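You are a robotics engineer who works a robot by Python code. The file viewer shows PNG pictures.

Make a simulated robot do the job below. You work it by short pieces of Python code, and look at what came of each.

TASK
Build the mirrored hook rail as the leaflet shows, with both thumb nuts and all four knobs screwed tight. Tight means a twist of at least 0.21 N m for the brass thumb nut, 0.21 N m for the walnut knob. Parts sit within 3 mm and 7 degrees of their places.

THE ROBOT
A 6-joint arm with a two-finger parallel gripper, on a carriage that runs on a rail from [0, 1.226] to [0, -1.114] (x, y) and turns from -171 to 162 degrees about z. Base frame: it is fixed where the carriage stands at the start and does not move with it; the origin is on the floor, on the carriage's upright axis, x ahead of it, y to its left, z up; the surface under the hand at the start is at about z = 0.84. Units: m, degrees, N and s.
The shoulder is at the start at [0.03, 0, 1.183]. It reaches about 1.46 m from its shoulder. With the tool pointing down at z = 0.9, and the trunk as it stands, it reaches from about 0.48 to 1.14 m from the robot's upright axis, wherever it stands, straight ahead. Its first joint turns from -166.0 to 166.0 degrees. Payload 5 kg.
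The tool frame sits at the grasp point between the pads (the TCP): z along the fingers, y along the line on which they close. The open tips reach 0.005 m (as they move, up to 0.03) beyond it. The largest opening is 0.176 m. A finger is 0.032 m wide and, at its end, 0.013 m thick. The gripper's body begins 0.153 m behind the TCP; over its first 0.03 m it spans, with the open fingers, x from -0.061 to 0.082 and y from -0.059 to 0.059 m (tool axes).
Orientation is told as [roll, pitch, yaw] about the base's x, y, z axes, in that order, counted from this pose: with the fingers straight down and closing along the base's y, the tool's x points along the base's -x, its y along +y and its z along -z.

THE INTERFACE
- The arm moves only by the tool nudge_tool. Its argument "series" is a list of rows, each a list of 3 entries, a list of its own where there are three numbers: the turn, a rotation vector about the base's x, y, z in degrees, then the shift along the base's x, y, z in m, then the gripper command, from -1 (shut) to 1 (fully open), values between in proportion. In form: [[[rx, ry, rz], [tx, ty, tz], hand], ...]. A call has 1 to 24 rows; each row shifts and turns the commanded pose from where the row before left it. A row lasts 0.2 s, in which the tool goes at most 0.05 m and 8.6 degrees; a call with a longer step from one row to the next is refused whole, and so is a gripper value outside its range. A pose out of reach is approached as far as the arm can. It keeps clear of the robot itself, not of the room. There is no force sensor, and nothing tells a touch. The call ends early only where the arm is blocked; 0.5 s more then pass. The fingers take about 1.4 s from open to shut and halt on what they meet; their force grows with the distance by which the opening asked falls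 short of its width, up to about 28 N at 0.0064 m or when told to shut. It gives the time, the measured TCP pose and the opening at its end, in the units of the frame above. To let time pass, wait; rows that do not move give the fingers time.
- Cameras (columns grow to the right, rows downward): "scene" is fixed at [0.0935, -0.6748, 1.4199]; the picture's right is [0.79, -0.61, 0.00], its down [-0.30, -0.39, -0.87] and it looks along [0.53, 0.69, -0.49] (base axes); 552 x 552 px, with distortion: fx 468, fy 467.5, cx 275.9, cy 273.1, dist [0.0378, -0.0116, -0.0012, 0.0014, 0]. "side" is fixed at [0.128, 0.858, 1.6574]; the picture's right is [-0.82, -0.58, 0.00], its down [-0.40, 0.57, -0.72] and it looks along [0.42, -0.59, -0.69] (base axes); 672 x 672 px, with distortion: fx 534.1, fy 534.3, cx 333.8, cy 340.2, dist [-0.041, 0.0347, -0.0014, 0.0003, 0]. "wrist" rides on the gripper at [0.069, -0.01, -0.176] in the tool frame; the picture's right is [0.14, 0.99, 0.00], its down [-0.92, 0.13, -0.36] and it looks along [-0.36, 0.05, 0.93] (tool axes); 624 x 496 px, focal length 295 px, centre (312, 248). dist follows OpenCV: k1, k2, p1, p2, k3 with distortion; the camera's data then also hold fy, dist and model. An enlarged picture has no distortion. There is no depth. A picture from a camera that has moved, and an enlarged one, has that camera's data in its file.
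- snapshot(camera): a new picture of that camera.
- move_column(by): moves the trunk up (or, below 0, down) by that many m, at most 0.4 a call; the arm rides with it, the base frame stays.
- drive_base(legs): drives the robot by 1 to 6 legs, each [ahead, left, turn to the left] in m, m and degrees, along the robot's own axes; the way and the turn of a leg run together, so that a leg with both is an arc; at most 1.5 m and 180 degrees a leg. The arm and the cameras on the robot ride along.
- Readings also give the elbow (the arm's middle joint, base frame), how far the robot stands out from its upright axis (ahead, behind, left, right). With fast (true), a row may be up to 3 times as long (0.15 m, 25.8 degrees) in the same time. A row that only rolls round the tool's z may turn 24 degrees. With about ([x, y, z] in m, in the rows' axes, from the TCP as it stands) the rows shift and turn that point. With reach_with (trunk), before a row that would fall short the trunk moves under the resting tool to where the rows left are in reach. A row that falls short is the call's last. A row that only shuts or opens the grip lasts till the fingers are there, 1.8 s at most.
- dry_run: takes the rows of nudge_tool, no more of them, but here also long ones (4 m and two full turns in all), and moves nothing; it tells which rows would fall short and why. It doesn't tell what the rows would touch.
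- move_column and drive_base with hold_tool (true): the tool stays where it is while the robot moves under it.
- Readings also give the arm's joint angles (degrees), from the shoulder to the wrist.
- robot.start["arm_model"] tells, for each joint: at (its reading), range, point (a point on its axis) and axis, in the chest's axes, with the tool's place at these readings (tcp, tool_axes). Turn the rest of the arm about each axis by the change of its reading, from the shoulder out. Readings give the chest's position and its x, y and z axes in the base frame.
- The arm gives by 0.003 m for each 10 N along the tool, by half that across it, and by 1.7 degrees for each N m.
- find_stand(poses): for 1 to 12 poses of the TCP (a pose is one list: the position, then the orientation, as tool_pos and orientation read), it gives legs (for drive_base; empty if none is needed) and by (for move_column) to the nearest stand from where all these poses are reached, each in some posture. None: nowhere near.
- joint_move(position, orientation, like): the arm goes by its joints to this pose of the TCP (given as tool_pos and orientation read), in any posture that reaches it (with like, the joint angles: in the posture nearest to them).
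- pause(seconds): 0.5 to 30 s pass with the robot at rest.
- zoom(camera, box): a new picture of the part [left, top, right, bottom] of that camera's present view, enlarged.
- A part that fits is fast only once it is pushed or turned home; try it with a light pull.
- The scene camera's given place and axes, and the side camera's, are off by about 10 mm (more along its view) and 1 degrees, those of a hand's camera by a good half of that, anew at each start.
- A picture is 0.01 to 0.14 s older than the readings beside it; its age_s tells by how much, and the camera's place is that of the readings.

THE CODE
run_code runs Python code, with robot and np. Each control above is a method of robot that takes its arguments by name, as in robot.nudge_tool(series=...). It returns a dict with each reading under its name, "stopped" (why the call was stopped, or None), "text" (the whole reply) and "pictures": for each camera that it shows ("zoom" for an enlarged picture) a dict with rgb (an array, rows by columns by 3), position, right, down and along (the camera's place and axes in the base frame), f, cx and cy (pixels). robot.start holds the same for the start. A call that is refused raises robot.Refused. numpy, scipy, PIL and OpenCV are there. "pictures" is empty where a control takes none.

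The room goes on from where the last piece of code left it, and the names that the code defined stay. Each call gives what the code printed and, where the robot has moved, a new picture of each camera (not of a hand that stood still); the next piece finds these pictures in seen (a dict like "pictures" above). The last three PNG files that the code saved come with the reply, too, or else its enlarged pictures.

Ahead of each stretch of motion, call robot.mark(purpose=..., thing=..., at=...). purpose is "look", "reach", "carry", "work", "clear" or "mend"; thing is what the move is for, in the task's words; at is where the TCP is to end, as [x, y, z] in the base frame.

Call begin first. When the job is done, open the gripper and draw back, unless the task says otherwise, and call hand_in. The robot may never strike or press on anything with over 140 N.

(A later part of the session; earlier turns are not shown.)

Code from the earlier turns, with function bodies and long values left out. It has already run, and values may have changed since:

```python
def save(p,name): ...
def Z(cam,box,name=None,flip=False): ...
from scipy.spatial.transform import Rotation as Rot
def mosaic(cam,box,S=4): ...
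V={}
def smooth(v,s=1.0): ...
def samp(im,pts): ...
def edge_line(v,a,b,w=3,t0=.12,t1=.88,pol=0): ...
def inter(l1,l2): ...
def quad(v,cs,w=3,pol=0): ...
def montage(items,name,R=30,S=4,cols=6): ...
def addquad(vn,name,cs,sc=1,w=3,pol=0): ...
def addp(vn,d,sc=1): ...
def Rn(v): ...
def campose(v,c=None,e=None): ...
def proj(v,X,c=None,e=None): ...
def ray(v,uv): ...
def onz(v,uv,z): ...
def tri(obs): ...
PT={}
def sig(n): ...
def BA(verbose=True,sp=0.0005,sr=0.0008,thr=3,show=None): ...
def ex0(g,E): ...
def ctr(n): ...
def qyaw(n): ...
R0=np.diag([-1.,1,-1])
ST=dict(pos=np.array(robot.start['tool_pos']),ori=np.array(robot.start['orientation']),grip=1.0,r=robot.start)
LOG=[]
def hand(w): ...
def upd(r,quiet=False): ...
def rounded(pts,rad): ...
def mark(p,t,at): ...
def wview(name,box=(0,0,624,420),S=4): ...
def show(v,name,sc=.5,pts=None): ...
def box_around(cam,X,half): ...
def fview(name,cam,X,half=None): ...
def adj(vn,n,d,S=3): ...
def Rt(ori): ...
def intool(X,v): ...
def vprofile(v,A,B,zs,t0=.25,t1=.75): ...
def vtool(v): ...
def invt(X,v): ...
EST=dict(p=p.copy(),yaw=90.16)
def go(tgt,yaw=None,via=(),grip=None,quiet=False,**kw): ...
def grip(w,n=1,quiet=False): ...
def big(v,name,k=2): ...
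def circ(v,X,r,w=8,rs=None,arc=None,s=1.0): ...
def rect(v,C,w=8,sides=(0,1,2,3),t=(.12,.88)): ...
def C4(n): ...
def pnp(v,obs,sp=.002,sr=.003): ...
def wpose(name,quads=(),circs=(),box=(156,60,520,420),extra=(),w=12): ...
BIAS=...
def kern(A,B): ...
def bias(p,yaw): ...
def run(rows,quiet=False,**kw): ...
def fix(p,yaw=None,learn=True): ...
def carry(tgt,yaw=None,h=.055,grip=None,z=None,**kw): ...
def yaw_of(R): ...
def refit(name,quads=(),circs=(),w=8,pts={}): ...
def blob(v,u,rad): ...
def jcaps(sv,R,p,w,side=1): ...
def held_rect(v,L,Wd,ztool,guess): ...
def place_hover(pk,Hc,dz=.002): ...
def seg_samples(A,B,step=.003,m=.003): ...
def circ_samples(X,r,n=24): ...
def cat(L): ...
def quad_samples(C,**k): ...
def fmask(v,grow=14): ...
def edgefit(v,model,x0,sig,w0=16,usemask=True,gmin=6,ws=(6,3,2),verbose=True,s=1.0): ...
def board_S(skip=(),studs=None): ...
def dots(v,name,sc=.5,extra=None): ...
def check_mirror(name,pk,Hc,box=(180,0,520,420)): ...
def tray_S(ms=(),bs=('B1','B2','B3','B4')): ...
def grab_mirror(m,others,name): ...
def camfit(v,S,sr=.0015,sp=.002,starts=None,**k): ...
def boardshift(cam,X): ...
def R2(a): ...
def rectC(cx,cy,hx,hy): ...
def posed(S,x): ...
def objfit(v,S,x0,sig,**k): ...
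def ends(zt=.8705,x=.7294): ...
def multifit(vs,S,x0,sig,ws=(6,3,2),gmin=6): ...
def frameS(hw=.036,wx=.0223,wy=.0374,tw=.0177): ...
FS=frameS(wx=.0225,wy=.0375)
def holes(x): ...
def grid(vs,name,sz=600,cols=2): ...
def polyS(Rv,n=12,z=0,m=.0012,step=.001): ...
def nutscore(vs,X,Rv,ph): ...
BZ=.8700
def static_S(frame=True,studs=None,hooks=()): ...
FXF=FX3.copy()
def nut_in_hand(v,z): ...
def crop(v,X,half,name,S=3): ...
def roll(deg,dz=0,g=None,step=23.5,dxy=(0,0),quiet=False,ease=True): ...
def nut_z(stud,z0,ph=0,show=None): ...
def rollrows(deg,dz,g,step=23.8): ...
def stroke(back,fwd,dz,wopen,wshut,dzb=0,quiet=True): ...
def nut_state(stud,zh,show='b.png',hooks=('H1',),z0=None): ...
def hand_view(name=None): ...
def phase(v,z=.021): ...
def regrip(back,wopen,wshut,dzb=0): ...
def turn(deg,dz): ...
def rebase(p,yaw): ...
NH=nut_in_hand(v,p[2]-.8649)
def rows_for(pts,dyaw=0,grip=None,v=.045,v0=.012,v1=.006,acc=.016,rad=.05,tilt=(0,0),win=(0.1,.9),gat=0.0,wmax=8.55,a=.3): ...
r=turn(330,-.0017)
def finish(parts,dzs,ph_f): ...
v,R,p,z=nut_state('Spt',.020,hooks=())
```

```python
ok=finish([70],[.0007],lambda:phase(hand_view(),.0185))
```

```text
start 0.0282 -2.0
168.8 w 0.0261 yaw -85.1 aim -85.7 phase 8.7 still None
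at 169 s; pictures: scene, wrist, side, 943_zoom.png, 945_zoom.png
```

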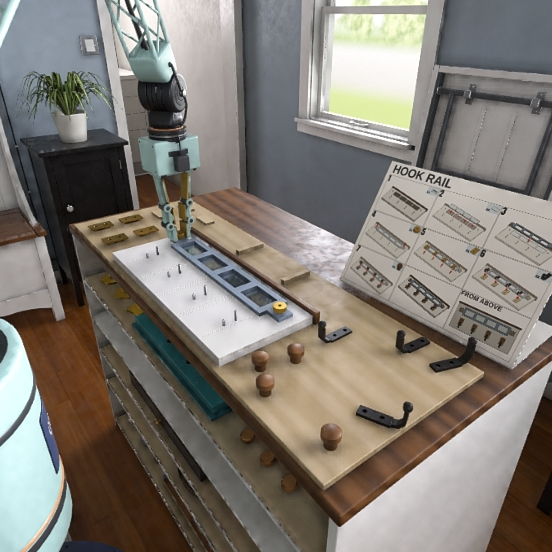

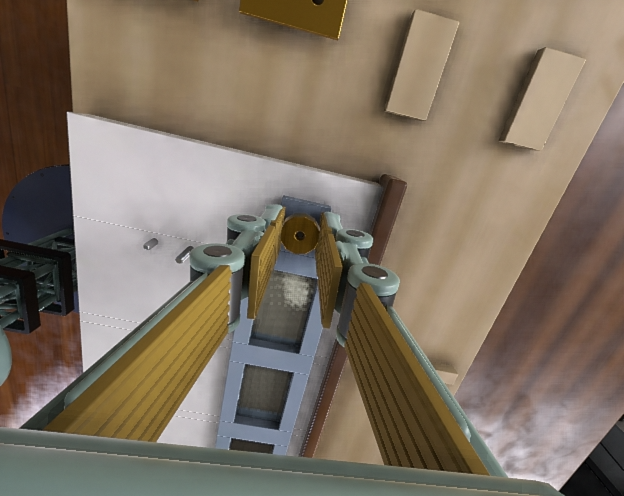

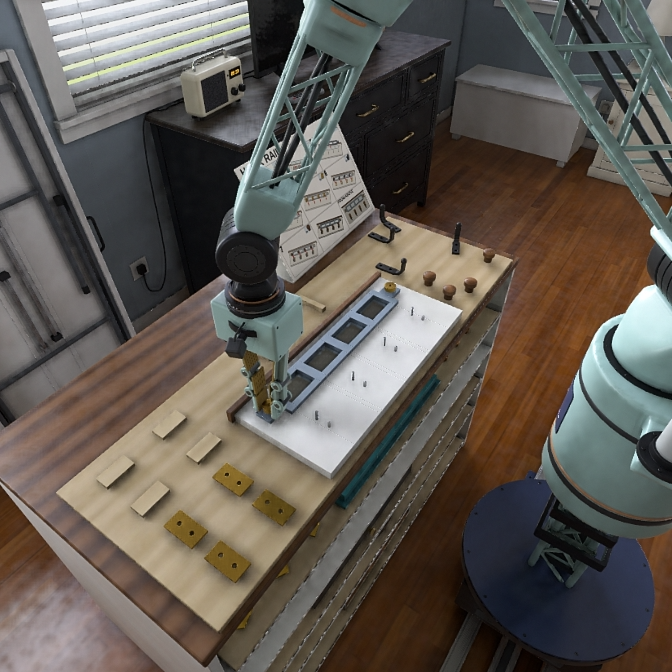

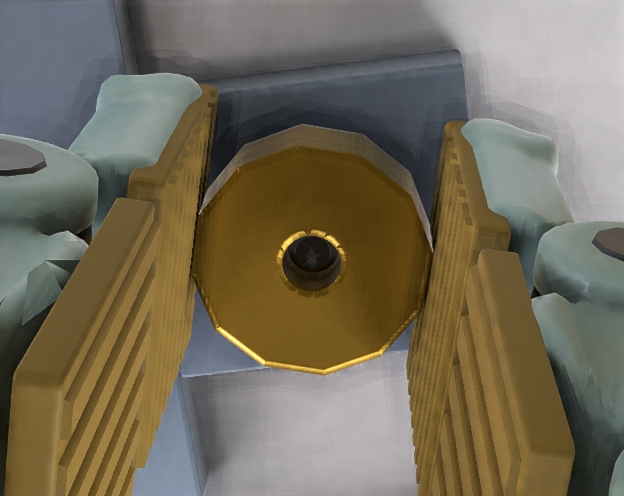

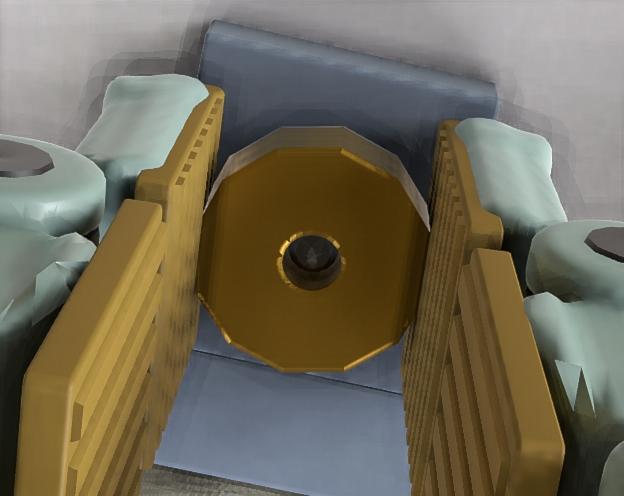

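```python
v=V['w11']; zt=PT['B1a'][2]
for n,cs in [('B1',[(511,224),(541,93),(749,127),(706,254)]),('B4',[(667,570),(697,484),(860,507),(820,589)])]:
    q=quad(v,np.array(cs)*2.+.5,w=3); Q=np.array([onz(v,c,zt) for c in q]); hs=[onz(v,circ(v,PT[n+k],.0038)[0],zt) for k in 'ab']
    print(n,((Q-Q.mean(0))*1e3).round(1).tolist(),((np.array(hs)-Q.mean(0))*1e3).round(2).tolist(),Q.mean(0))
for n in '1234': print(PT['B'+n+'a'],PT['B'+n+'b'],'|',PT['T'+n+'t'],PT['D'+n+'t'])
a=fview(None,'scene',PT['B2a'],30); zs=np.arange(1.5,-8,-.5)*1e-3; c=(PT['B2a']+PT['B2b'])/2
print(np.c_[zs*1e3,vprofile(a,c+[-.03,-.02,0],c+[.03,-.02,0],zs)].round(0))
v=V['w24']; zt=PT['H1a'][2]
q=quad(v,np.array([(872,137),(870,294),(820,300),(817,145)])*2.+.5,w=3); Q=np.array([onz(v,c,zt) for c in q]); print((Q-PT['H1a'])*1e3,(PT['H1b']-PT['H1a'])*1e3,(PT['H1c']-PT['H1a'])*1e3,zt)
b=fview(None,'scene',PT['H4b']+[0,0,.015],40); grid([a,b],'a.png')
```

```text
B1 [[31.7, 17.7, 0.0], [31.7, -17.8, 0.0], [-31.8, -17.7, 0.0], [-31.7, 17.8, 0.0]] [[14.16, -0.19, 0.0], [-13.88, -0.18, 0.0]] [0.5521 0.5485 0.8621]
B4 [[31.5, 17.7, 0.0], [32.1, -17.8, 0.0], [-31.7, -17.7, 0.0], [-31.8, 17.9, 0.0]] [[14.35, -0.22, 0.0], [-13.71, -0.18, 0.0]] [0.4618 0.6589 0.8621]
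[0.5664 0.5483 0.8621] [0.5382 0.5484 0.862 ] | [0.5073 0.3678 0.8928] [0.479  0.3682 0.8827]
[0.476  0.5485 0.8621] [0.4479 0.5485 0.8621] | [0.5068 0.2478 0.8927] [0.4789 0.2476 0.8826]
[0.5665 0.6586 0.862 ] [0.5384 0.6587 0.8621] | [0.5068 0.1275 0.8932] [0.4788 0.1275 0.8825]
[0.4762 0.6586 0.862 ] [0.4481 0.6586 0.8621] | [0.5067 0.0071 0.893 ] [0.4786 0.0071 0.8828]
[[  2. 101.  82.  42.]
 [  1.  99.  77.  30.]
 [  0. 115.  85.  27.]
 [  0. 114.  79.  17.]
 [ -0. 114.  78.  16.]
 [ -1. 114.  77.  16.]
 [ -2. 114.  77.  16.]
 [ -2. 113.  77.  16.]
 [ -2. 113.  80.  25.]
 [ -3.  81.  60.  26.]
 [ -4.  46.  36.  23.]
 [ -4.  46.  40.  31.]
 [ -5.  47.  41.  32.]
 [ -5.  49.  42.  33.]
 [ -6.  49.  43.  34.]
 [ -6.  50.  43.  34.]
 [ -7.  44.  38.  28.]
 [ -7.  44.  38.  28.]
 [ -8.  48.  41.  31.]]
[[ 10.5738  -9.5729   0.    ]
 [-44.2433  -9.5083   0.    ]
 [-44.164   10.0673   0.    ]
 [ 10.599    9.8758   0.    ]] [-27.9456  -0.073   -0.0991] [-63.005    0.0474  40.182 ] 0.8561539968968974
at 169 s; pictures: a.png
```

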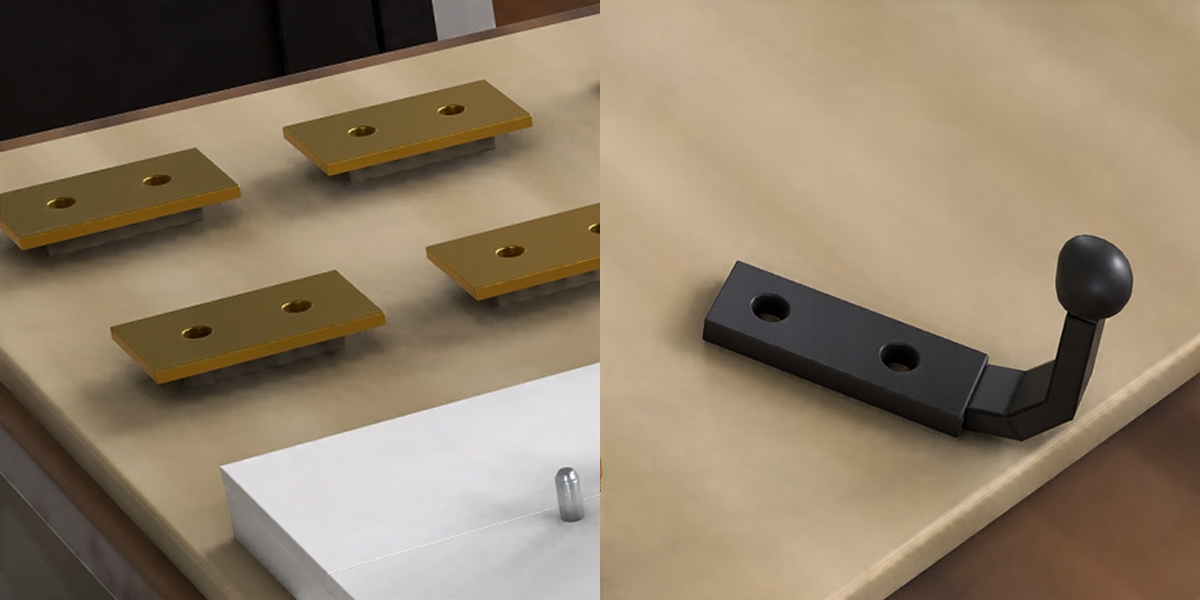

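```python
acc={}
for k in ['w4','w5','w9','w10','w13','w14','w17','w18','w27']:
    v=V[k]
    for n in ['T1','T2','T3','T4','D1','D2','D3','D4']:
        X=PT[n+'t'].copy(); X[2]=.8930 if n[0]=='T' else .8827; u=proj(v,X); o,d=ray(v,u)
        if not(30<u[0]<v['rgb'].shape[1]-30 and 30<u[1]<v['rgb'].shape[0]-30) or d[2]>-.8 or fmask(v)[int(u[1]),int(u[0])]: continue
        c,rr,sc=circ(v,X,.002 if n[0]=='T' else .0015,w=4); acc.setdefault(n,[]).append(onz(v,c,X[2]))
for n in sorted(acc): print(n,len(acc[n]),np.median(acc[n],0),(np.std(acc[n],0)*1e3).round(2),PT[n+'t'])
BC={n:(PT[n+'a']+PT[n+'b'])/2 for n in['B1','B2','B3','B4']}
EST['p']=np.array([.5870,.4060,.9123]); EST['yaw']=-85.7
mark('clear','brass thumb nut',EST['p']+[0,0,.04])
grip(.038)
g=BC['B1']+[0,0,.026]
mark('reach','plate',g)
carry(g+[0,0,.022],yaw=0,z=.95,grip=hand(.05),gat=.3,win=(.15,.95),a=.15,rad=.03)
r=robot.move_column(by=-.145,hold_tool=True); upd(r); print(r['text'])
```

```text
D2 4 [0.4786 0.2478 0.8827] [0.13 0.01 0.  ] [0.4789 0.2476 0.8826]
D3 4 [0.4785 0.1276 0.8827] [0.12 0.07 0.  ] [0.4788 0.1275 0.8825]
D4 4 [0.4784 0.0072 0.8827] [0.06 0.13 0.  ] [0.4786 0.0071 0.8828]
T2 3 [0.5069 0.2477 0.893 ] [0.24 0.43 0.  ] [0.5068 0.2478 0.8927]
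T3 4 [0.5068 0.1274 0.893 ] [0.04 0.09 0.  ] [0.5068 0.1275 0.8932]
T4 5 [0.5067 0.007  0.893 ] [0.06 0.11 0.  ] [0.5067 0.0071 0.893 ]
t 169.5 pos [0.5867, 0.4033, 0.9122] ori [0.2, -0.2, -85.7] w 0.0381 j [-36.1, 39.7, 0.0, 115.5, -0.5, 24.8, 122.4] 
t 172.9 pos [0.5519, 0.5462, 0.9082] ori [-0.2, -0.1, 0.3] w 0.0501 j [-46.4, 43.4, 0.0, 106.0, -0.3, 30.7, 46.5] 
   reading - aim (mm) [-1.  -1.9  0.4]
t 175.6 pos [0.5519, 0.5461, 0.9084] ori [-0.2, -0.1, 0.2] w 0.0501 j [-46.4, 34.1, 0.0, 102.7, -0.2, 43.3, 46.5] 
time_s: 175.6
tool_pos: [0.5519, 0.5461, 0.9084]
orientation: [-0.2, -0.1, 0.2]
grip_width: 0.0501
joint angles: [-46.4, 34.1, 0.0, 102.7, -0.2, 43.3, 46.5]
elbow: [0.3069, 0.2937, 1.5549]
trunk travel left (down, up): [-0.005, 0.345]
robot x, y, heading: [-0.0018, 0.0026, 0.0]
stands out: [0.623, 0.247, 1.457, 1.344]
chest position: [0.0007, -0.0004, 1.0408]
chest axes: [[1.0, 0.0, 0.0], [0.0, 1.0, 0.0], [0.0, 0.0, 1.0]]
at 176 s; pictures: scene, wrist, side
```

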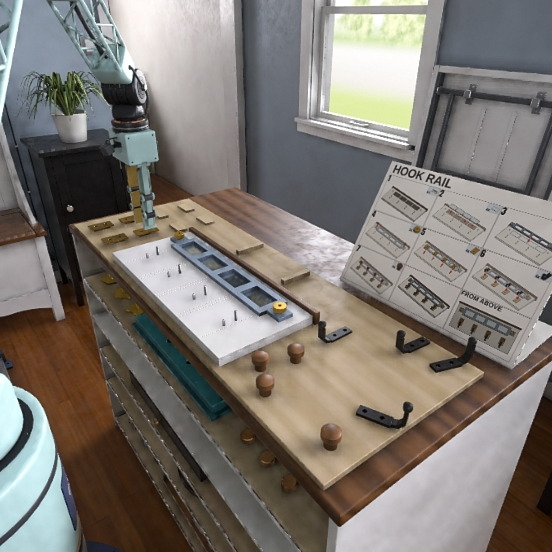

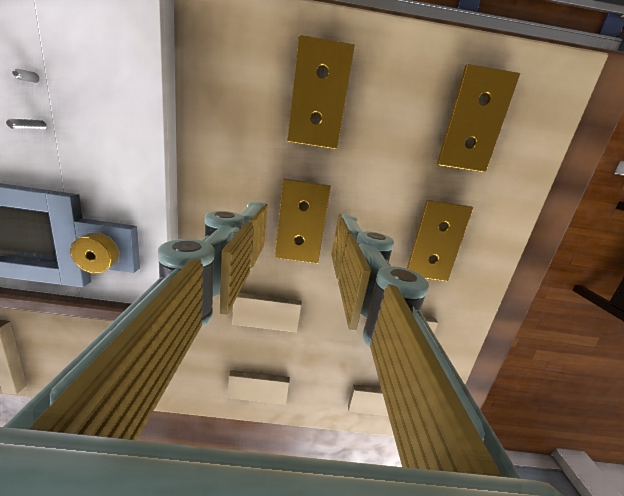

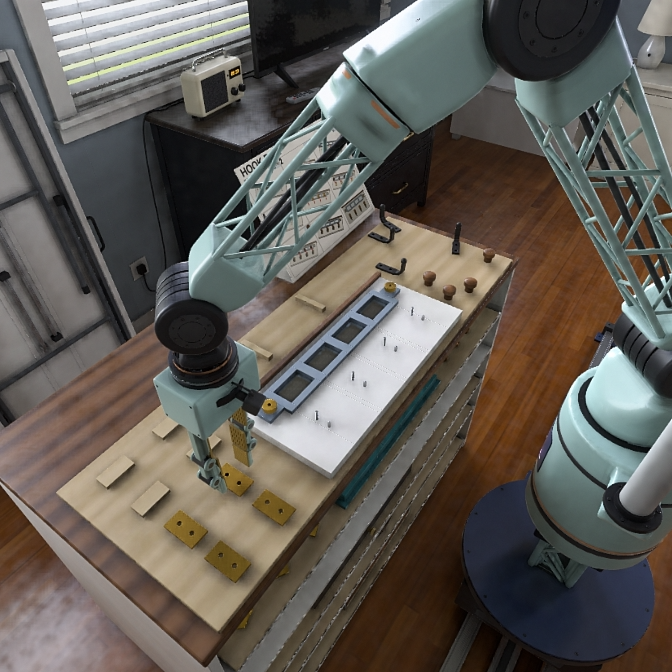

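```python
for n,xy in dict(T1=(.5070,.3679),T2=(.5069,.2477),T3=(.5068,.1274),T4=(.5067,.0071)).items():
    PT[n+'t']=np.r_[xy,.8930]; PT['D'+n[1]+'t']=np.r_[xy[0]-.0282,xy[1]+.00005,.8827]
PS=cat([quad_samples(rectC(0,0,.03175,.01775),step=.002,m=.002)]+[circ_samples(np.array([s*.01405,0,0]),.0038,24) for s in(-1,1)])
PX={n:np.r_[BC[n][:2],.8621,0,0,0] for n in BC}
LEFT=['B1','B2','B3','B4']; FXF0=FXF.copy()
def plates_S(names): return [posed(PS,PX[n]) for n in names]
def look(name,S,box=(0,0,624,440)):
    v=wview(name,box); R,p=camfit(v,S,usemask=False,sr=.001); return v,R,p
v,R,p=look('w40',cat([static_S()]+plates_S(LEFT))); dots(v,'a.png')
for n in LEFT:
    x=objfit(v,PS,PX[n],[.002,.002,1e-5,1e-5,1e-5,.05],usemask=False,w0=3,ws=(3,2),verbose=False); print(n,(x[:3]-PX[n][:3])*1e3,np.degrees(x[5]))
rebase(p,yaw_of(R)); BIAS[:]=[(a,b,c) for a,b,c in BIAS]
g=np.r_[BC['B1'][:2],.8885]
go(g,yaw=0,via=[np.r_[g[:2],g[2]+.01]],v=.008,v0=.003,v1=.002,rad=.004)
def tip_z(R,p,w,cam,side):
    a=fview(None,cam,p+[0,0,.02]); j=jcaps(a,R,p,w,side=side); return np.mean([X[2] for k,X in j.items() if k[1]=='2'])-.0458
v,R,p=look('w41',cat([static_S()]+plates_S(LEFT)),box=(100,0,560,372)); print('plate in tool',invt(PX['B1'][:3],v)*1e3)
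```

```text
inl 447 med 0.53 tool [0.5525 0.5485 0.9082] [-0.19 -0.16  0.13] e [ 0.   -0.13 -0.01] minus aim [ 0.23  0.13 -1.87]
B1 [-0.1673 -0.0292  0.0002] 0.2472443768274666
B2 [ 0.0687 -0.0163 -0.0002] -0.2910912929960214
B3 [-0.1199 -0.0336  0.0002] -0.12633032456845972
B4 [ 0.0116  0.096  -0.0001] -0.06823645112877501
  rebased [ 0.24  0.13 -1.87]
t 176.7 pos [0.5524, 0.5452, 0.8894] ori [-0.2, 0.0, 0.0] w 0.0501 j [-46.4, 35.2, 0.0, 103.4, -0.3, 41.6, 46.5] 
   reading - aim (mm) [ 0.1 -3.2  0.9]
  inl 396 med 0.54 tool [0.5521 0.548  0.8885] [-0.12 -0.19  0.15] e [-0.01 -0.29  0.05] minus aim [-0.16 -0.42  0.01]
plate in tool [-0.0718  0.4728 26.4066]
at 177 s; pictures: scene, wrist, side, a.png
```

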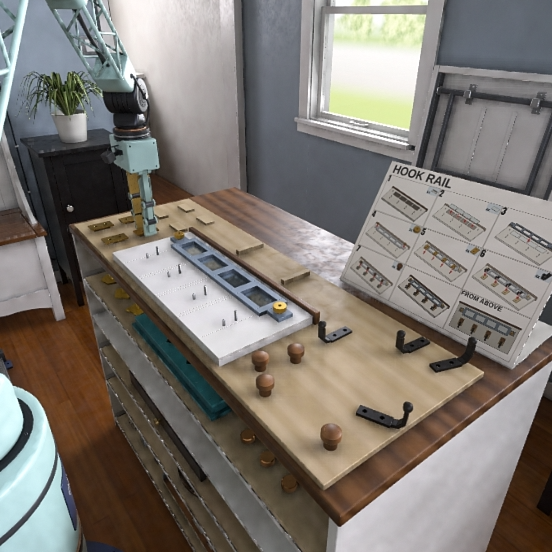

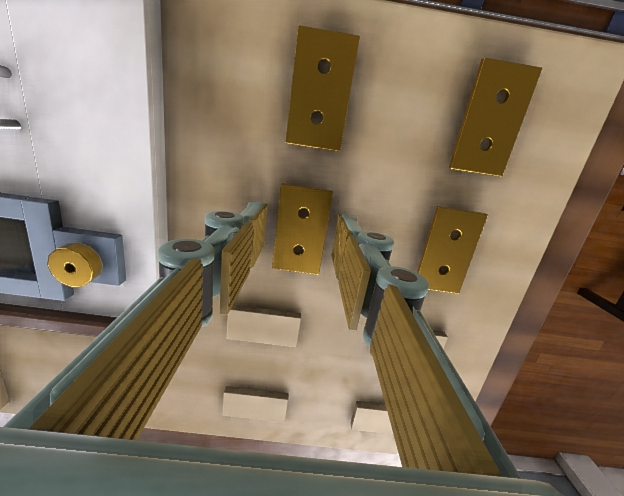

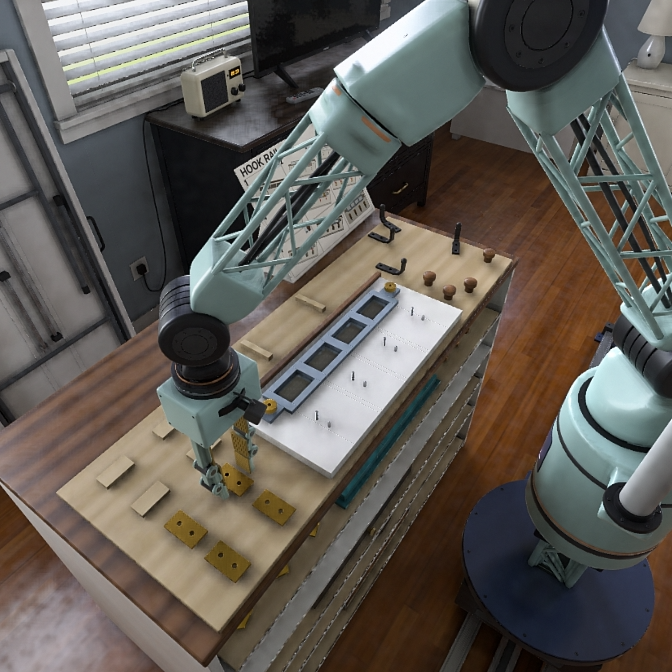

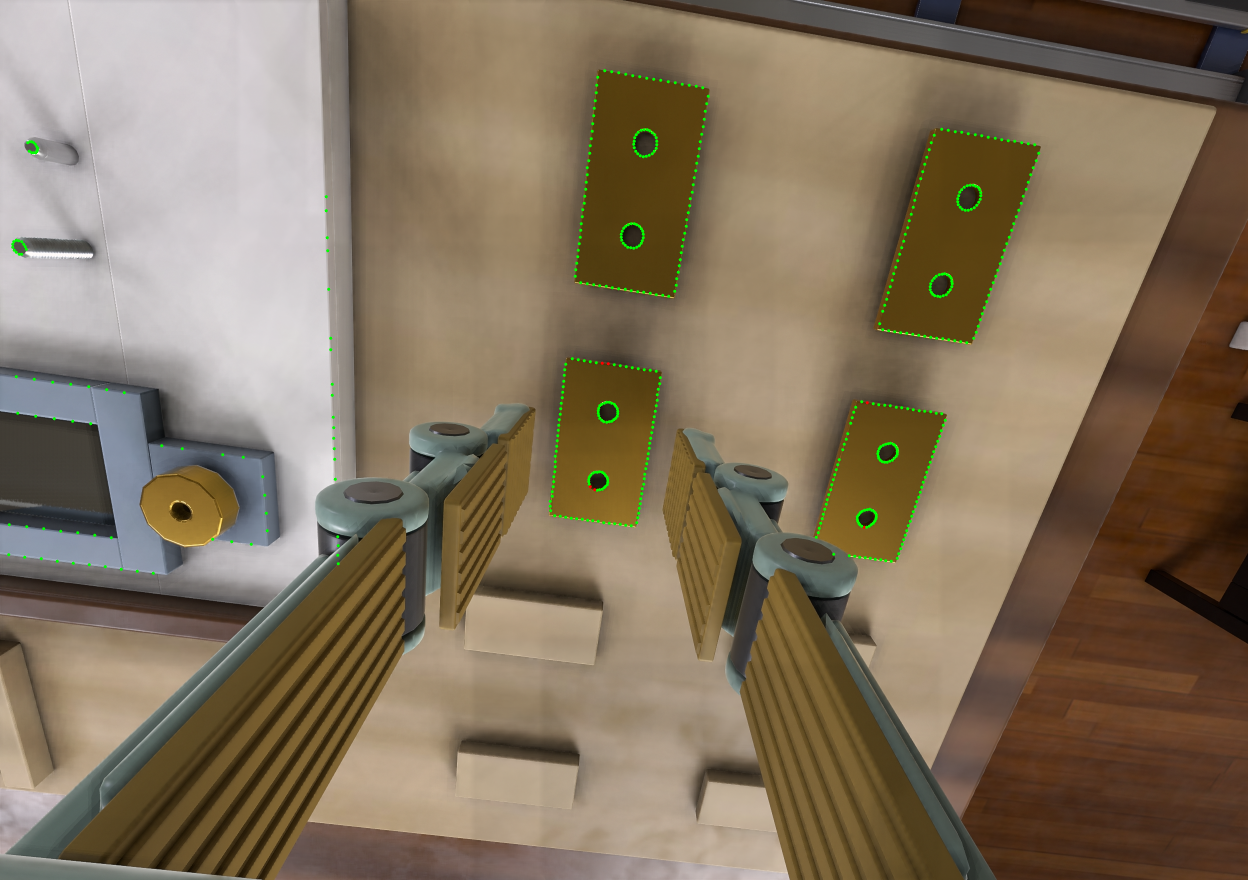

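```python
E=ends(.878,.587); FXF=multifit(E,FS,FXF0,[.002]*3+[.002,.001,.01],ws=(3,2))
vv=V['w40']; l=edge_line(vv,(640,100),(667,900),w=5); print('board +y edge',onz(vv,l[0],BZ),onz(vv,l[1],BZ),PT['Bmp'])
def held_fit(v,S,x0,sig=(.002,.002,1e-5,1e-5,1e-5,.05),w0=8):
    """x0: pose in the hand as (offset in tool frame, yaw to hand)"""
    R,p=vtool(v); y=np.radians(yaw_of(R))
    x=objfit(v,S,np.r_[p+R@x0[:3],0,0,y+x0[3]],sig,usemask=False,w0=w0,verbose=False)
    h=np.r_[invt(x[:3],v),x[5]-y]; print('  in hand',(h[:3]*1e3).round(2),'turn',np.degrees(h[3]).round(2),'med %.2f'%np.median(np.abs(v['_T'][1]))); return h,x
def grab_plate(n):
    r=grip(.029); assert abs(r['grip_width']-.0355)<.002
    LEFT.remove(n)
    v,R,p=look('wg',cat([static_S()]+plates_S(LEFT+[n])),box=(0,0,560,372)); fix(p,yaw_of(R))
    h0=invt(PX[n][:3],v); h,x=held_fit(v,PS,np.r_[h0[0],0,h0[2],0]); return h
def pins(k): return (PT['T%dt'%k]+PT['D%dt'%k])/2
STUDS=['T1','T2','T3','T4','D1','D2','D3','D4']; PLACED={}
def board_now(k=None): return cat([static_S(studs=[s for s in STUDS if s[1]!=str(k)])]+[posed(S,x) for S,x in PLACED.values()])
def over_pins(k,h,S,thing,thick,hole_off,gap=.002):
    t=np.r_[pins(k)[:2],.893+gap+thick]-R0@h[:3]
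    mark('carry',thing,t-[0,0,.023+gap])
    carry(t,yaw=-np.degrees(h[3]),z=t[2]+.022,v1=.002,rad=.03)
    return pin_check(k,h,S)
def pin_check(k,h,S):
    v,R,p=look('wp',board_now(k)); dots(v,'a.png'); h2,x=held_fit(v,S,h)
    Rr=Rot.from_rotvec(x[3:]); ha,hb=x[:3]+Rr.apply([.01405,0,0]),x[:3]+Rr.apply([-.01405,0,0])
    d=np.array([ha-PT['T%dt'%k],hb-PT['D%dt'%k]]); print('  holes - pins',(d*1e3).round(2).tolist()); return v,R,p,x,d
h=grab_plate('B1')
v,R,p,x,d=over_pins(4,h,PS,'plate',.004,0)
a=fview(None,'scene',pins(4),30); b=fview(None,'side',pins(4),30); grid([a,b],'b.png')
```

```text
fit [0.5876 0.1875 0.879 ] [-0.001 -0.038 -0.032] med [0.23, 0.24, 0.11, 0.13]
board +y edge [0.4393 0.4482 0.87  ] [0.5658 0.4482 0.87  ] [0.4188 0.4486 0.8699]
t 178.0 pos [0.5525, 0.5452, 0.8893] ori [-0.2, 0.0, 0.1] w 0.0359 j [-46.4, 35.2, 0.0, 103.4, -0.3, 41.5, 46.5] 
  inl 406 med 0.54 tool [0.5522 0.5482 0.8885] [-0.28 -0.17  0.18] e [-0.19 -0.24  0.08] minus aim [-0.08 -0.13 -0.03]
  bias [ 2.15  2.01 -2.95]
  in hand [-0.07  0.   26.37] turn 0.19 med 0.41
t 182.0 pos [0.4939, 0.007, 0.9248] ori [-0.1, 0.0, -0.4] w 0.0359 j [-0.9, 14.8, 0.0, 138.3, -0.2, 26.8, 1.5] 
   reading - aim (mm) [ 0.  -1.9 -0.1]
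  inl 344 med 0.21 tool [0.4926 0.0073 0.924 ] [-0.18 -0.22 -0.38] e [-0.17 -0.11 -0.1 ] minus aim [ 0.11  0.18 -1.33]
  in hand [-0.09 -0.02 26.37] turn 0.19 med 0.57
  holes - pins [[0.18, 0.05, 4.67], [0.28, 0.1, 14.97]]
at 182 s; pictures: scene, wrist, side, a.png, b.png
```

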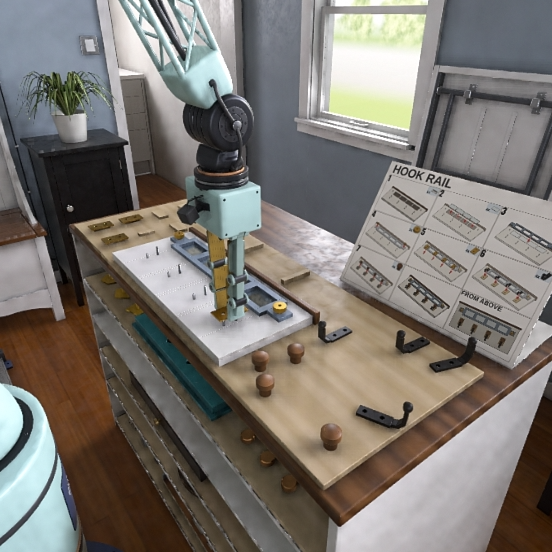

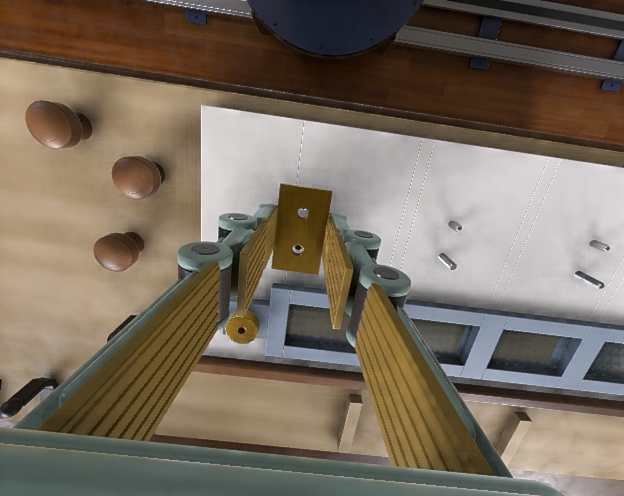

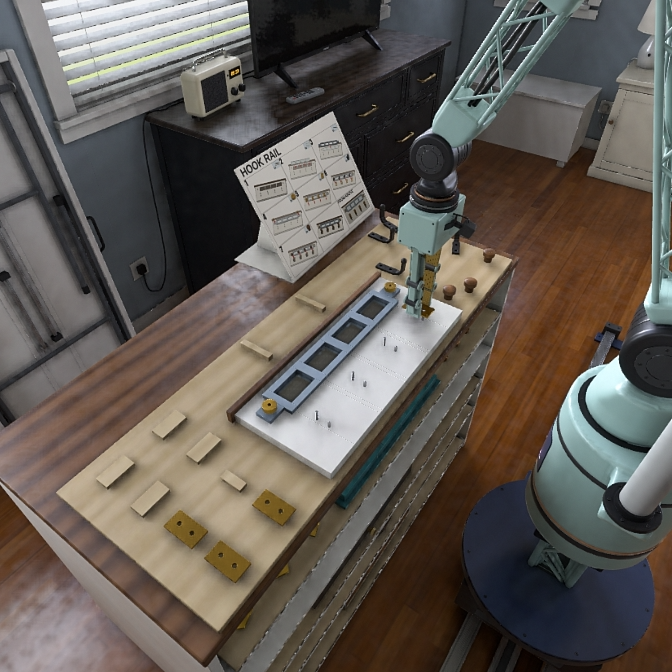

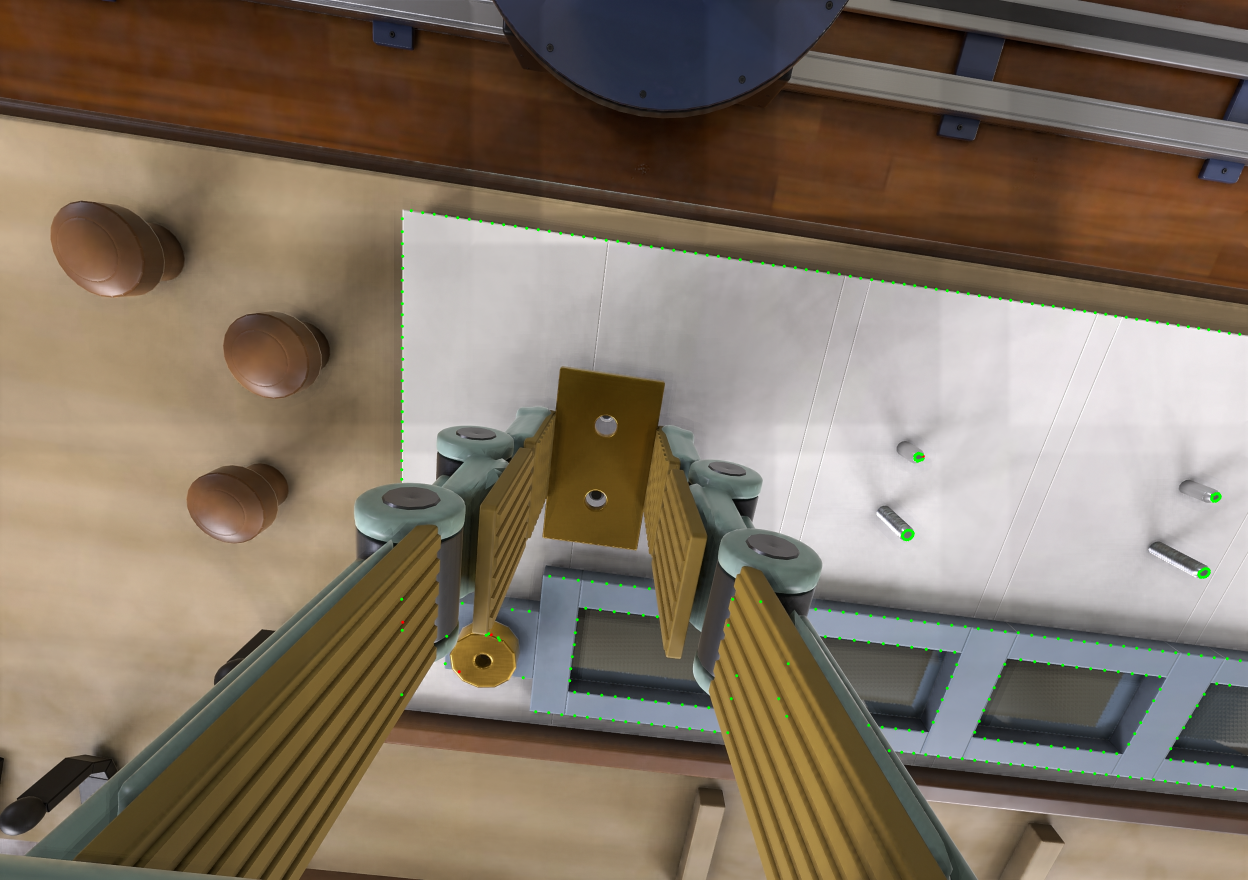

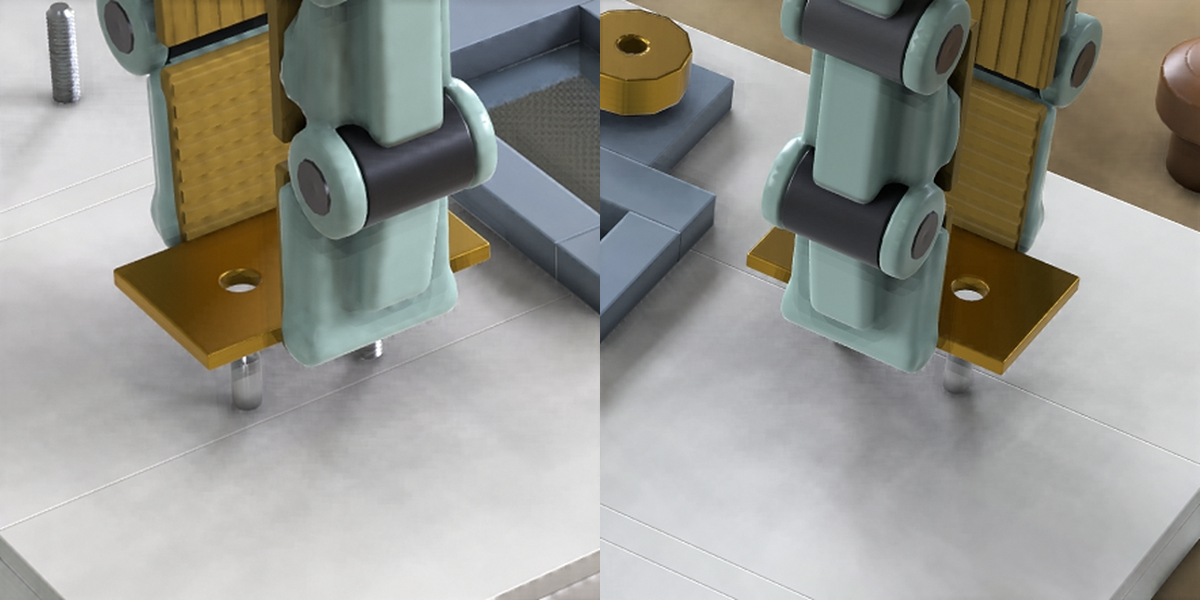

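```python
def seat(p,R,d,zt):
    fix(p,yaw_of(R)); m=d.mean(0); dy=-np.degrees((d[0,1]-d[1,1])/.0281)
    t=np.r_[p[:2]-m[:2],zt]
    via=[np.r_[t[:2],p[2]-.0003]] if np.linalg.norm(m[:2])>.0006 else [np.r_[t[:2],p[2]-.002]]
    go(t,yaw=EST['yaw']+(dy if abs(dy)>.3 else 0),via=via,v=.005,v0=.0012,v1=.0015,acc=.0015,rad=.0007,win=(0,.3))
seat(p,R,d,.9013)
v,R,p,x,d=pin_check(4,h,PS)
a=fview(None,'scene',pins(4),30); b=fview(None,'side',pins(4),30); grid([a,b],'a.png')
```

```text
bias [ 0.93  0.43 -3.79]
t 183.9 pos [0.4933, 0.0068, 0.9034] ori [0.0, 0.0, -0.4] w 0.0359 j [-0.9, 17.0, 0.0, 139.4, -0.1, 23.5, 1.4] 
   reading - aim (mm) [ 0.9 -0.4  2.1]
  inl 290 med 0.23 tool [0.4924 0.0077 0.9021] [-0.13 -0.16 -0.41] e [-0.09  0.01 -0.03] minus aim [-0.05  0.43  0.76]
  in hand [-0.18 -0.02 26.37] turn 0.11 med 0.45
  holes - pins [[-0.04, 0.4, -17.31], [0.06, 0.5, -7.01]]
at 184 s; pictures: scene, wrist, side, a.png
```

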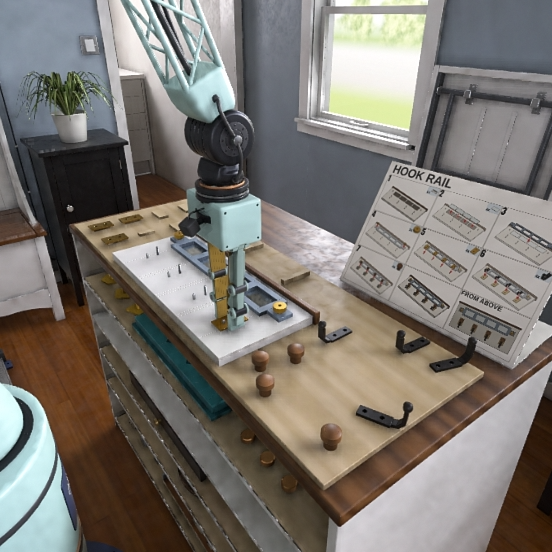

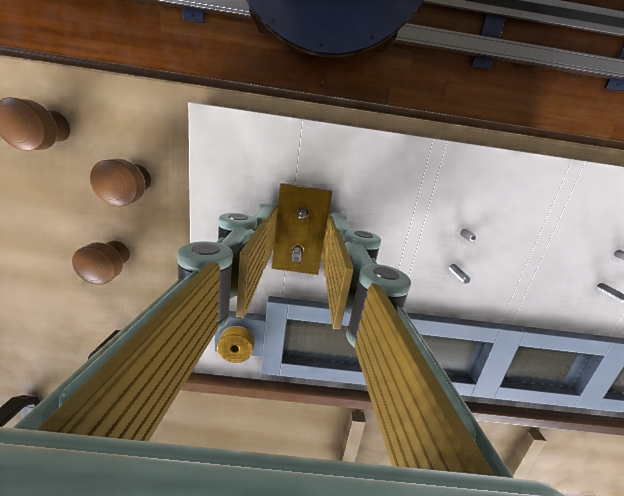

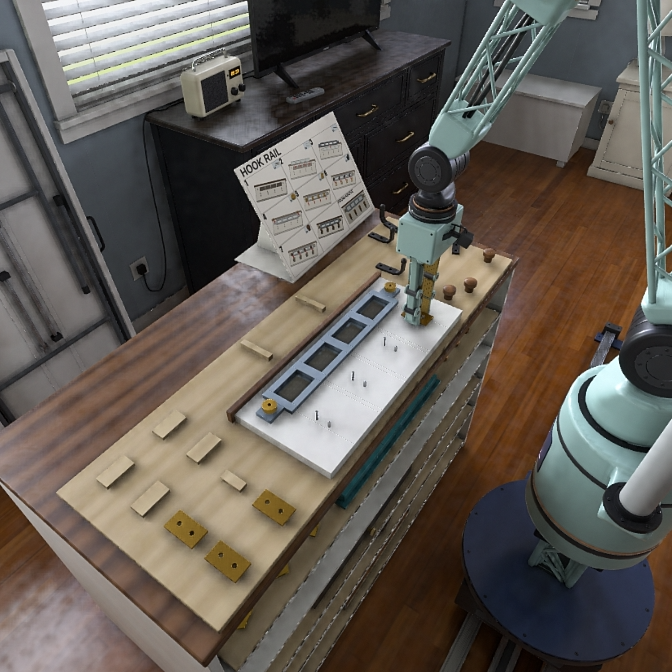

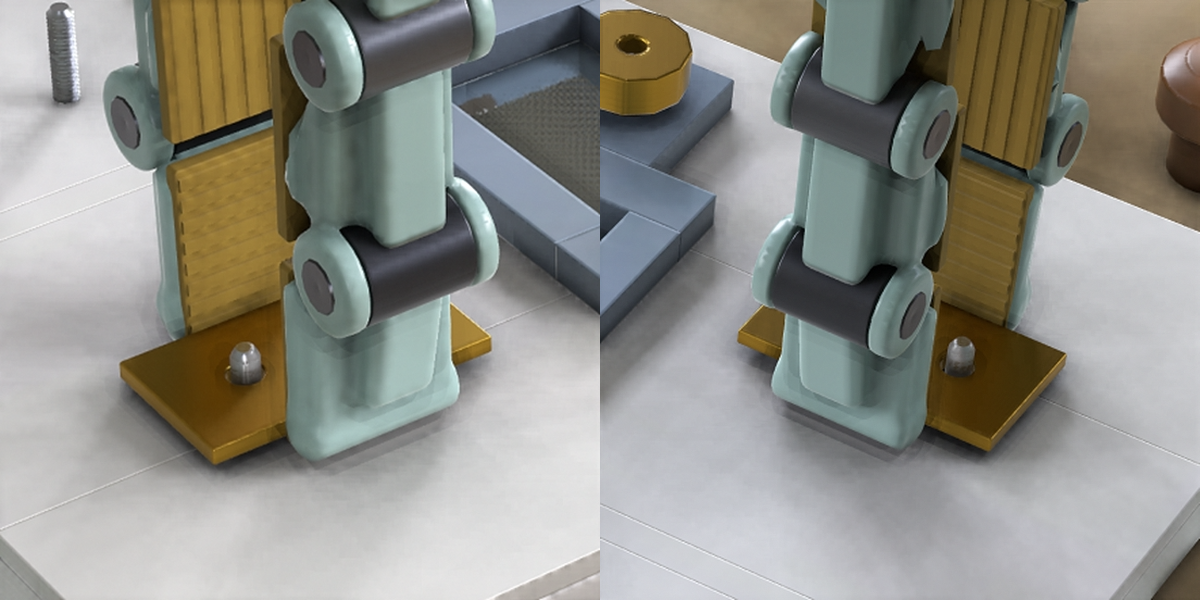

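```python
def release(p,R,zt,w,thing):
    fix(p,yaw_of(R))
    dz=min(0,zt-p[2]); rows=[[[0,0,0],[0,0,float(dz)],ST['grip']]] if dz<-.0003 else []
    if rows: run(rows,True); EST['p'][2]+=dz
    mark('clear',thing,EST['p']+[0,0,.04]); grip(w,quiet=True)
def placed_fit(k,S,z,key):
    vs=[fview(None,c,pins(k)) for c in('scene','side')]
    x=multifit(vs,S,np.r_[pins(k)[:2],z,0,0,0],[.002,.002,.002,.01,.01,.05],ws=(4,3,2)); print('  off place',((x[:2]-pins(k)[:2])*1e3).round(2)); return x,vs
def fetch_plate(n):
    g=np.r_[BC[n][:2],.8883]; mark('reach','plate',g)
    carry(g,yaw=0,z=.945,v1=.002,rad=.03)
    v,R,p=look('wf',cat([static_S()]+plates_S(LEFT)),box=(0,0,560,372)); e=invt(PX[n][:3],v); print('  plate in tool',(e*1e3).round(2))
    fix(p,yaw_of(R))
    if abs(e[1])>.0015 or abs(e[0])>.003 or not .0250<e[2]<.0274: go(g,grip=hand(.042),v0=.002,v1=.002)
    return grab_plate(n)
release(p,R,.9011,.05,'plate')
x,vs=placed_fit(4,PS,.8738,'B'); PLACED['B4']=(PS,np.r_[x[:2],.8738,0,0,x[5]]); assert x[2]<.8748
h=fetch_plate('B2')
v,R,p,x,d=over_pins(3,h,PS,'plate',.004,0,gap=.0025)
```

```text
bias [ 0.88  0.86 -3.03]
  fit [0.4927 0.0074 0.8737] [ 0.052  0.001 -0.646] med [0.46, 0.53]
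  off place [0.13 0.28]
t 186.9 pos [0.4826, 0.1798, 0.9453] ori [-1.1, -0.2, -0.3] w 0.0499 j [-22.4, 14.6, 0.0, 134.3, -1.9, 31.2, 24.4] 
   reading - aim (mm) [  21.8 -367.2   56.8]
  inl 410 med 0.26 tool [0.4828 0.181  0.9441] [-1.11 -0.28 -0.37] e [-0.19 -0.07 -0.12] minus aim [  20.83 -367.47   55.84]
  plate in tool [ 23.61 368.84  74.82]
  bias [  22.87 -365.16   52.58]
t 187.3 pos [0.4839, 0.1794, 0.9447] ori [-0.2, -0.2, -0.4] w 0.0418 j [-21.8, 14.6, 0.0, 134.4, -0.3, 31.0, 22.5] 
   reading - aim (mm) [  21.9 -369.1   56.4]
t 187.9 pos [0.4839, 0.1794, 0.9447] ori [-0.2, -0.2, -0.4] w 0.0295 j [-21.8, 14.6, 0.0, 134.4, -0.2, 31.0, 22.4] 
Traceback (most recent call last):
  File "code74", line 19, in <module>
    h=fetch_plate('B2')
  File "code74", line 16, in fetch_plate
    return grab_plate(n)
  File "code72", line 10, in grab_plate
    r=grip(.029); assert abs(r['grip_width']-.0355)<.002
                         ^^^^^^^^^^^^^^^^^^^^^^^^^^^^^^^
AssertionError
at 188 s; pictures: scene, wrist, side, 1078_zoom.png, 1079_zoom.png, 1080_zoom.png
```

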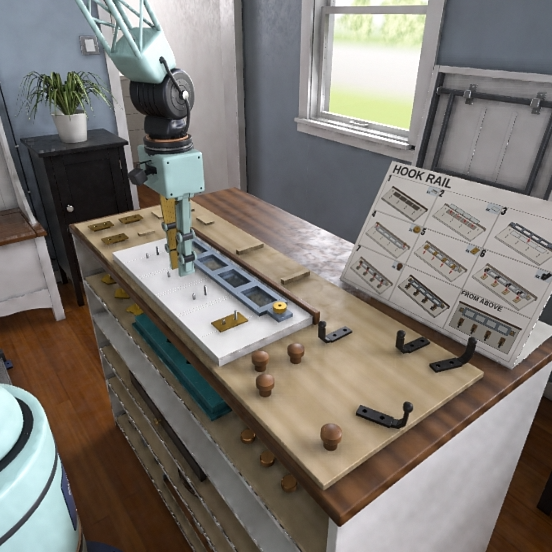

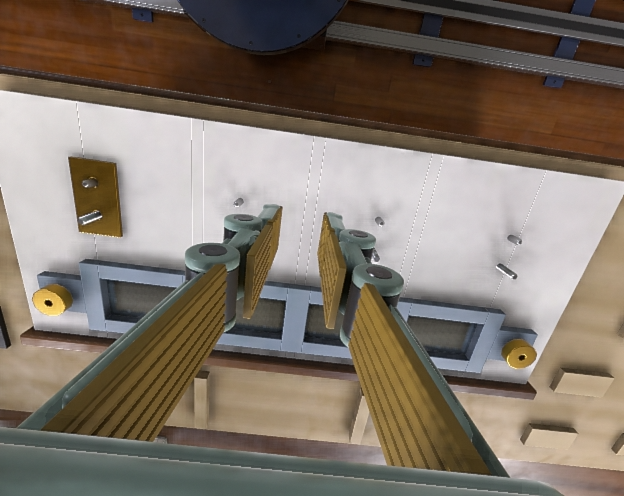

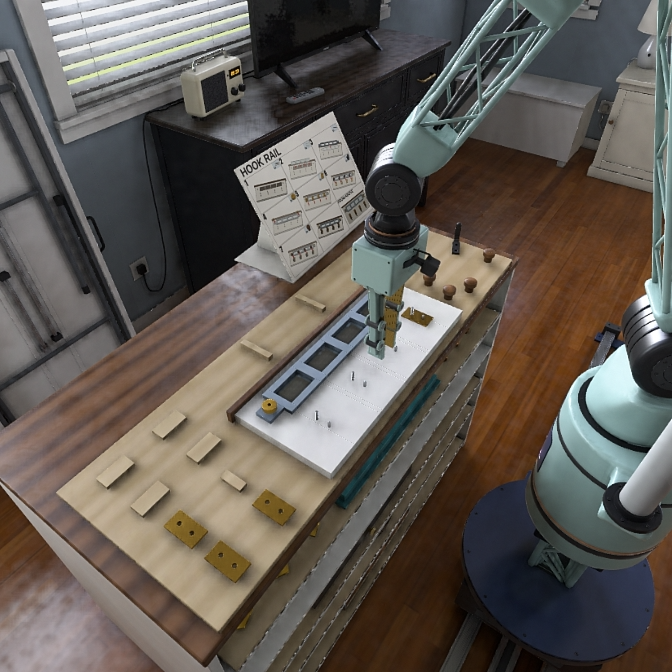

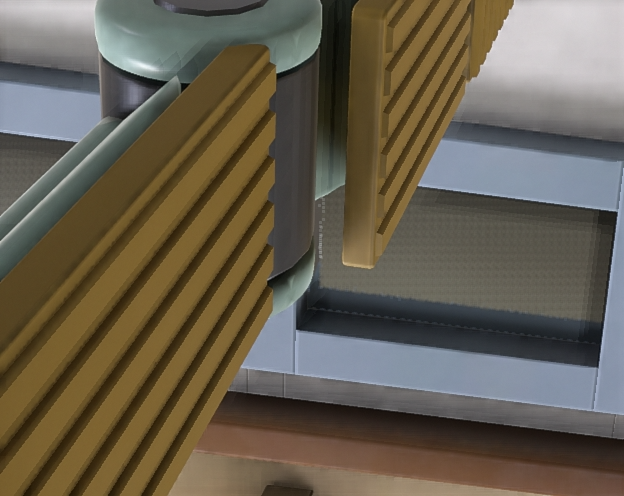

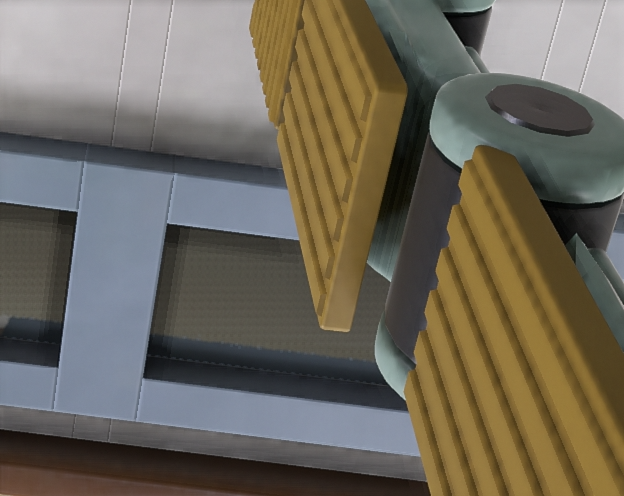

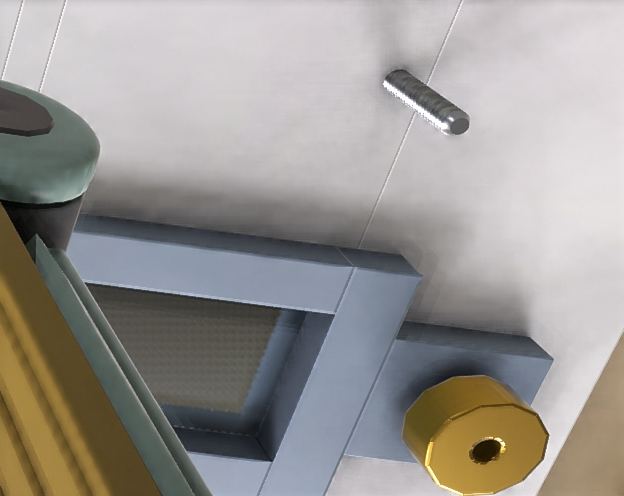

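```python
print(ST['r']['text']); print(LOG[-5:])
BIAS.pop()
p=np.array([.4830,.1808,.9436]); g=np.r_[BC['B2'][:2],.8883]
rows=rows_for([p,[g[0],g[1],.945],g],rad=.03,v1=.002)
print(len(rows),robot.dry_run(series=rows)['text'])
for d in [[0,.01,0],[.01,0,0],[-.005,0,0],[0,0,-.01],[0,0,.01]]:
    print(d,robot.dry_run(series=[[[0,0,0],d,0.]])['text'][:300])
```

```text
time_s: 187.9
tool_pos: [0.4839, 0.1794, 0.9447]
orientation: [-0.2, -0.2, -0.4]
grip_width: 0.0295
joint angles: [-21.8, 14.6, 0.0, 134.4, -0.2, 31.0, 22.4]
elbow: [0.2215, 0.0777, 1.6566]
joints allow a turn about the tool's z of: [150.0, 0.0]
trunk travel left (down, up): [-0.005, 0.345]
robot x, y, heading: [-0.0018, 0.0026, 0.0]
stands out: [0.553, 0.247, 1.457, 1.344]
chest position: [0.0007, -0.0004, 1.0407]
chest axes: [[1.0, 0.0, 0.0], [0.0, 1.0, 0.0], [0.0, 0.0, 1.0]]
[(184.4, [0.4946, 0.0078, 0.9015], [0.0, 0.1, -0.4], 0.0359), (185.2, [0.4945, 0.0078, 0.9017], [0.0, 0.1, -0.4], 0.0499), (186.9, [0.4826, 0.1798, 0.9453], [-1.1, -0.2, -0.3], 0.0499), (187.3, [0.4839, 0.1794, 0.9447], [-0.2, -0.2, -0.4], 0.0418), (187.9, [0.4839, 0.1794, 0.9447], [-0.2, -0.2, -0.4], 0.0295)]
13 would fall short: row 1, 2, 3, 4, 5, 6, 7, 8, 9 (row 1: the arm would meet the robot's body; short by 0.012 m and 0.0 degrees; another posture of the arm reaches the last pose; with reach_with the robot looks for a place from which the rows are in reach)
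[0, 0.01, 0] would fall short: row 1 (row 1: the arm would meet the robot's body; short by 0.01 m and 0.0 degrees; the last pose is in reach with the trunk moved by 0.05 m; with reach_with the robot looks for a place from which the rows are in reach)
[0.01, 0, 0] every row is in reach
[-0.005, 0, 0] would fall short: row 1 (row 1: the arm would meet the robot's body; short by 0.005 m and 0.0 degrees; the last pose is in reach with the trunk moved by 0.05 m; with reach_with the robot looks for a place from which the rows are in reach)
[0, 0, -0.01] every row is in reach
[0, 0, 0.01] would fall short: row 1 (row 1: the arm would meet the robot's body; short by 0.01 m and 0.0 degrees; the last pose is in reach with the trunk moved by 0.05 m; with reach_with the robot looks for a place from which the rows are in reach)
at 188 s; pictures: scene, wrist, side
```

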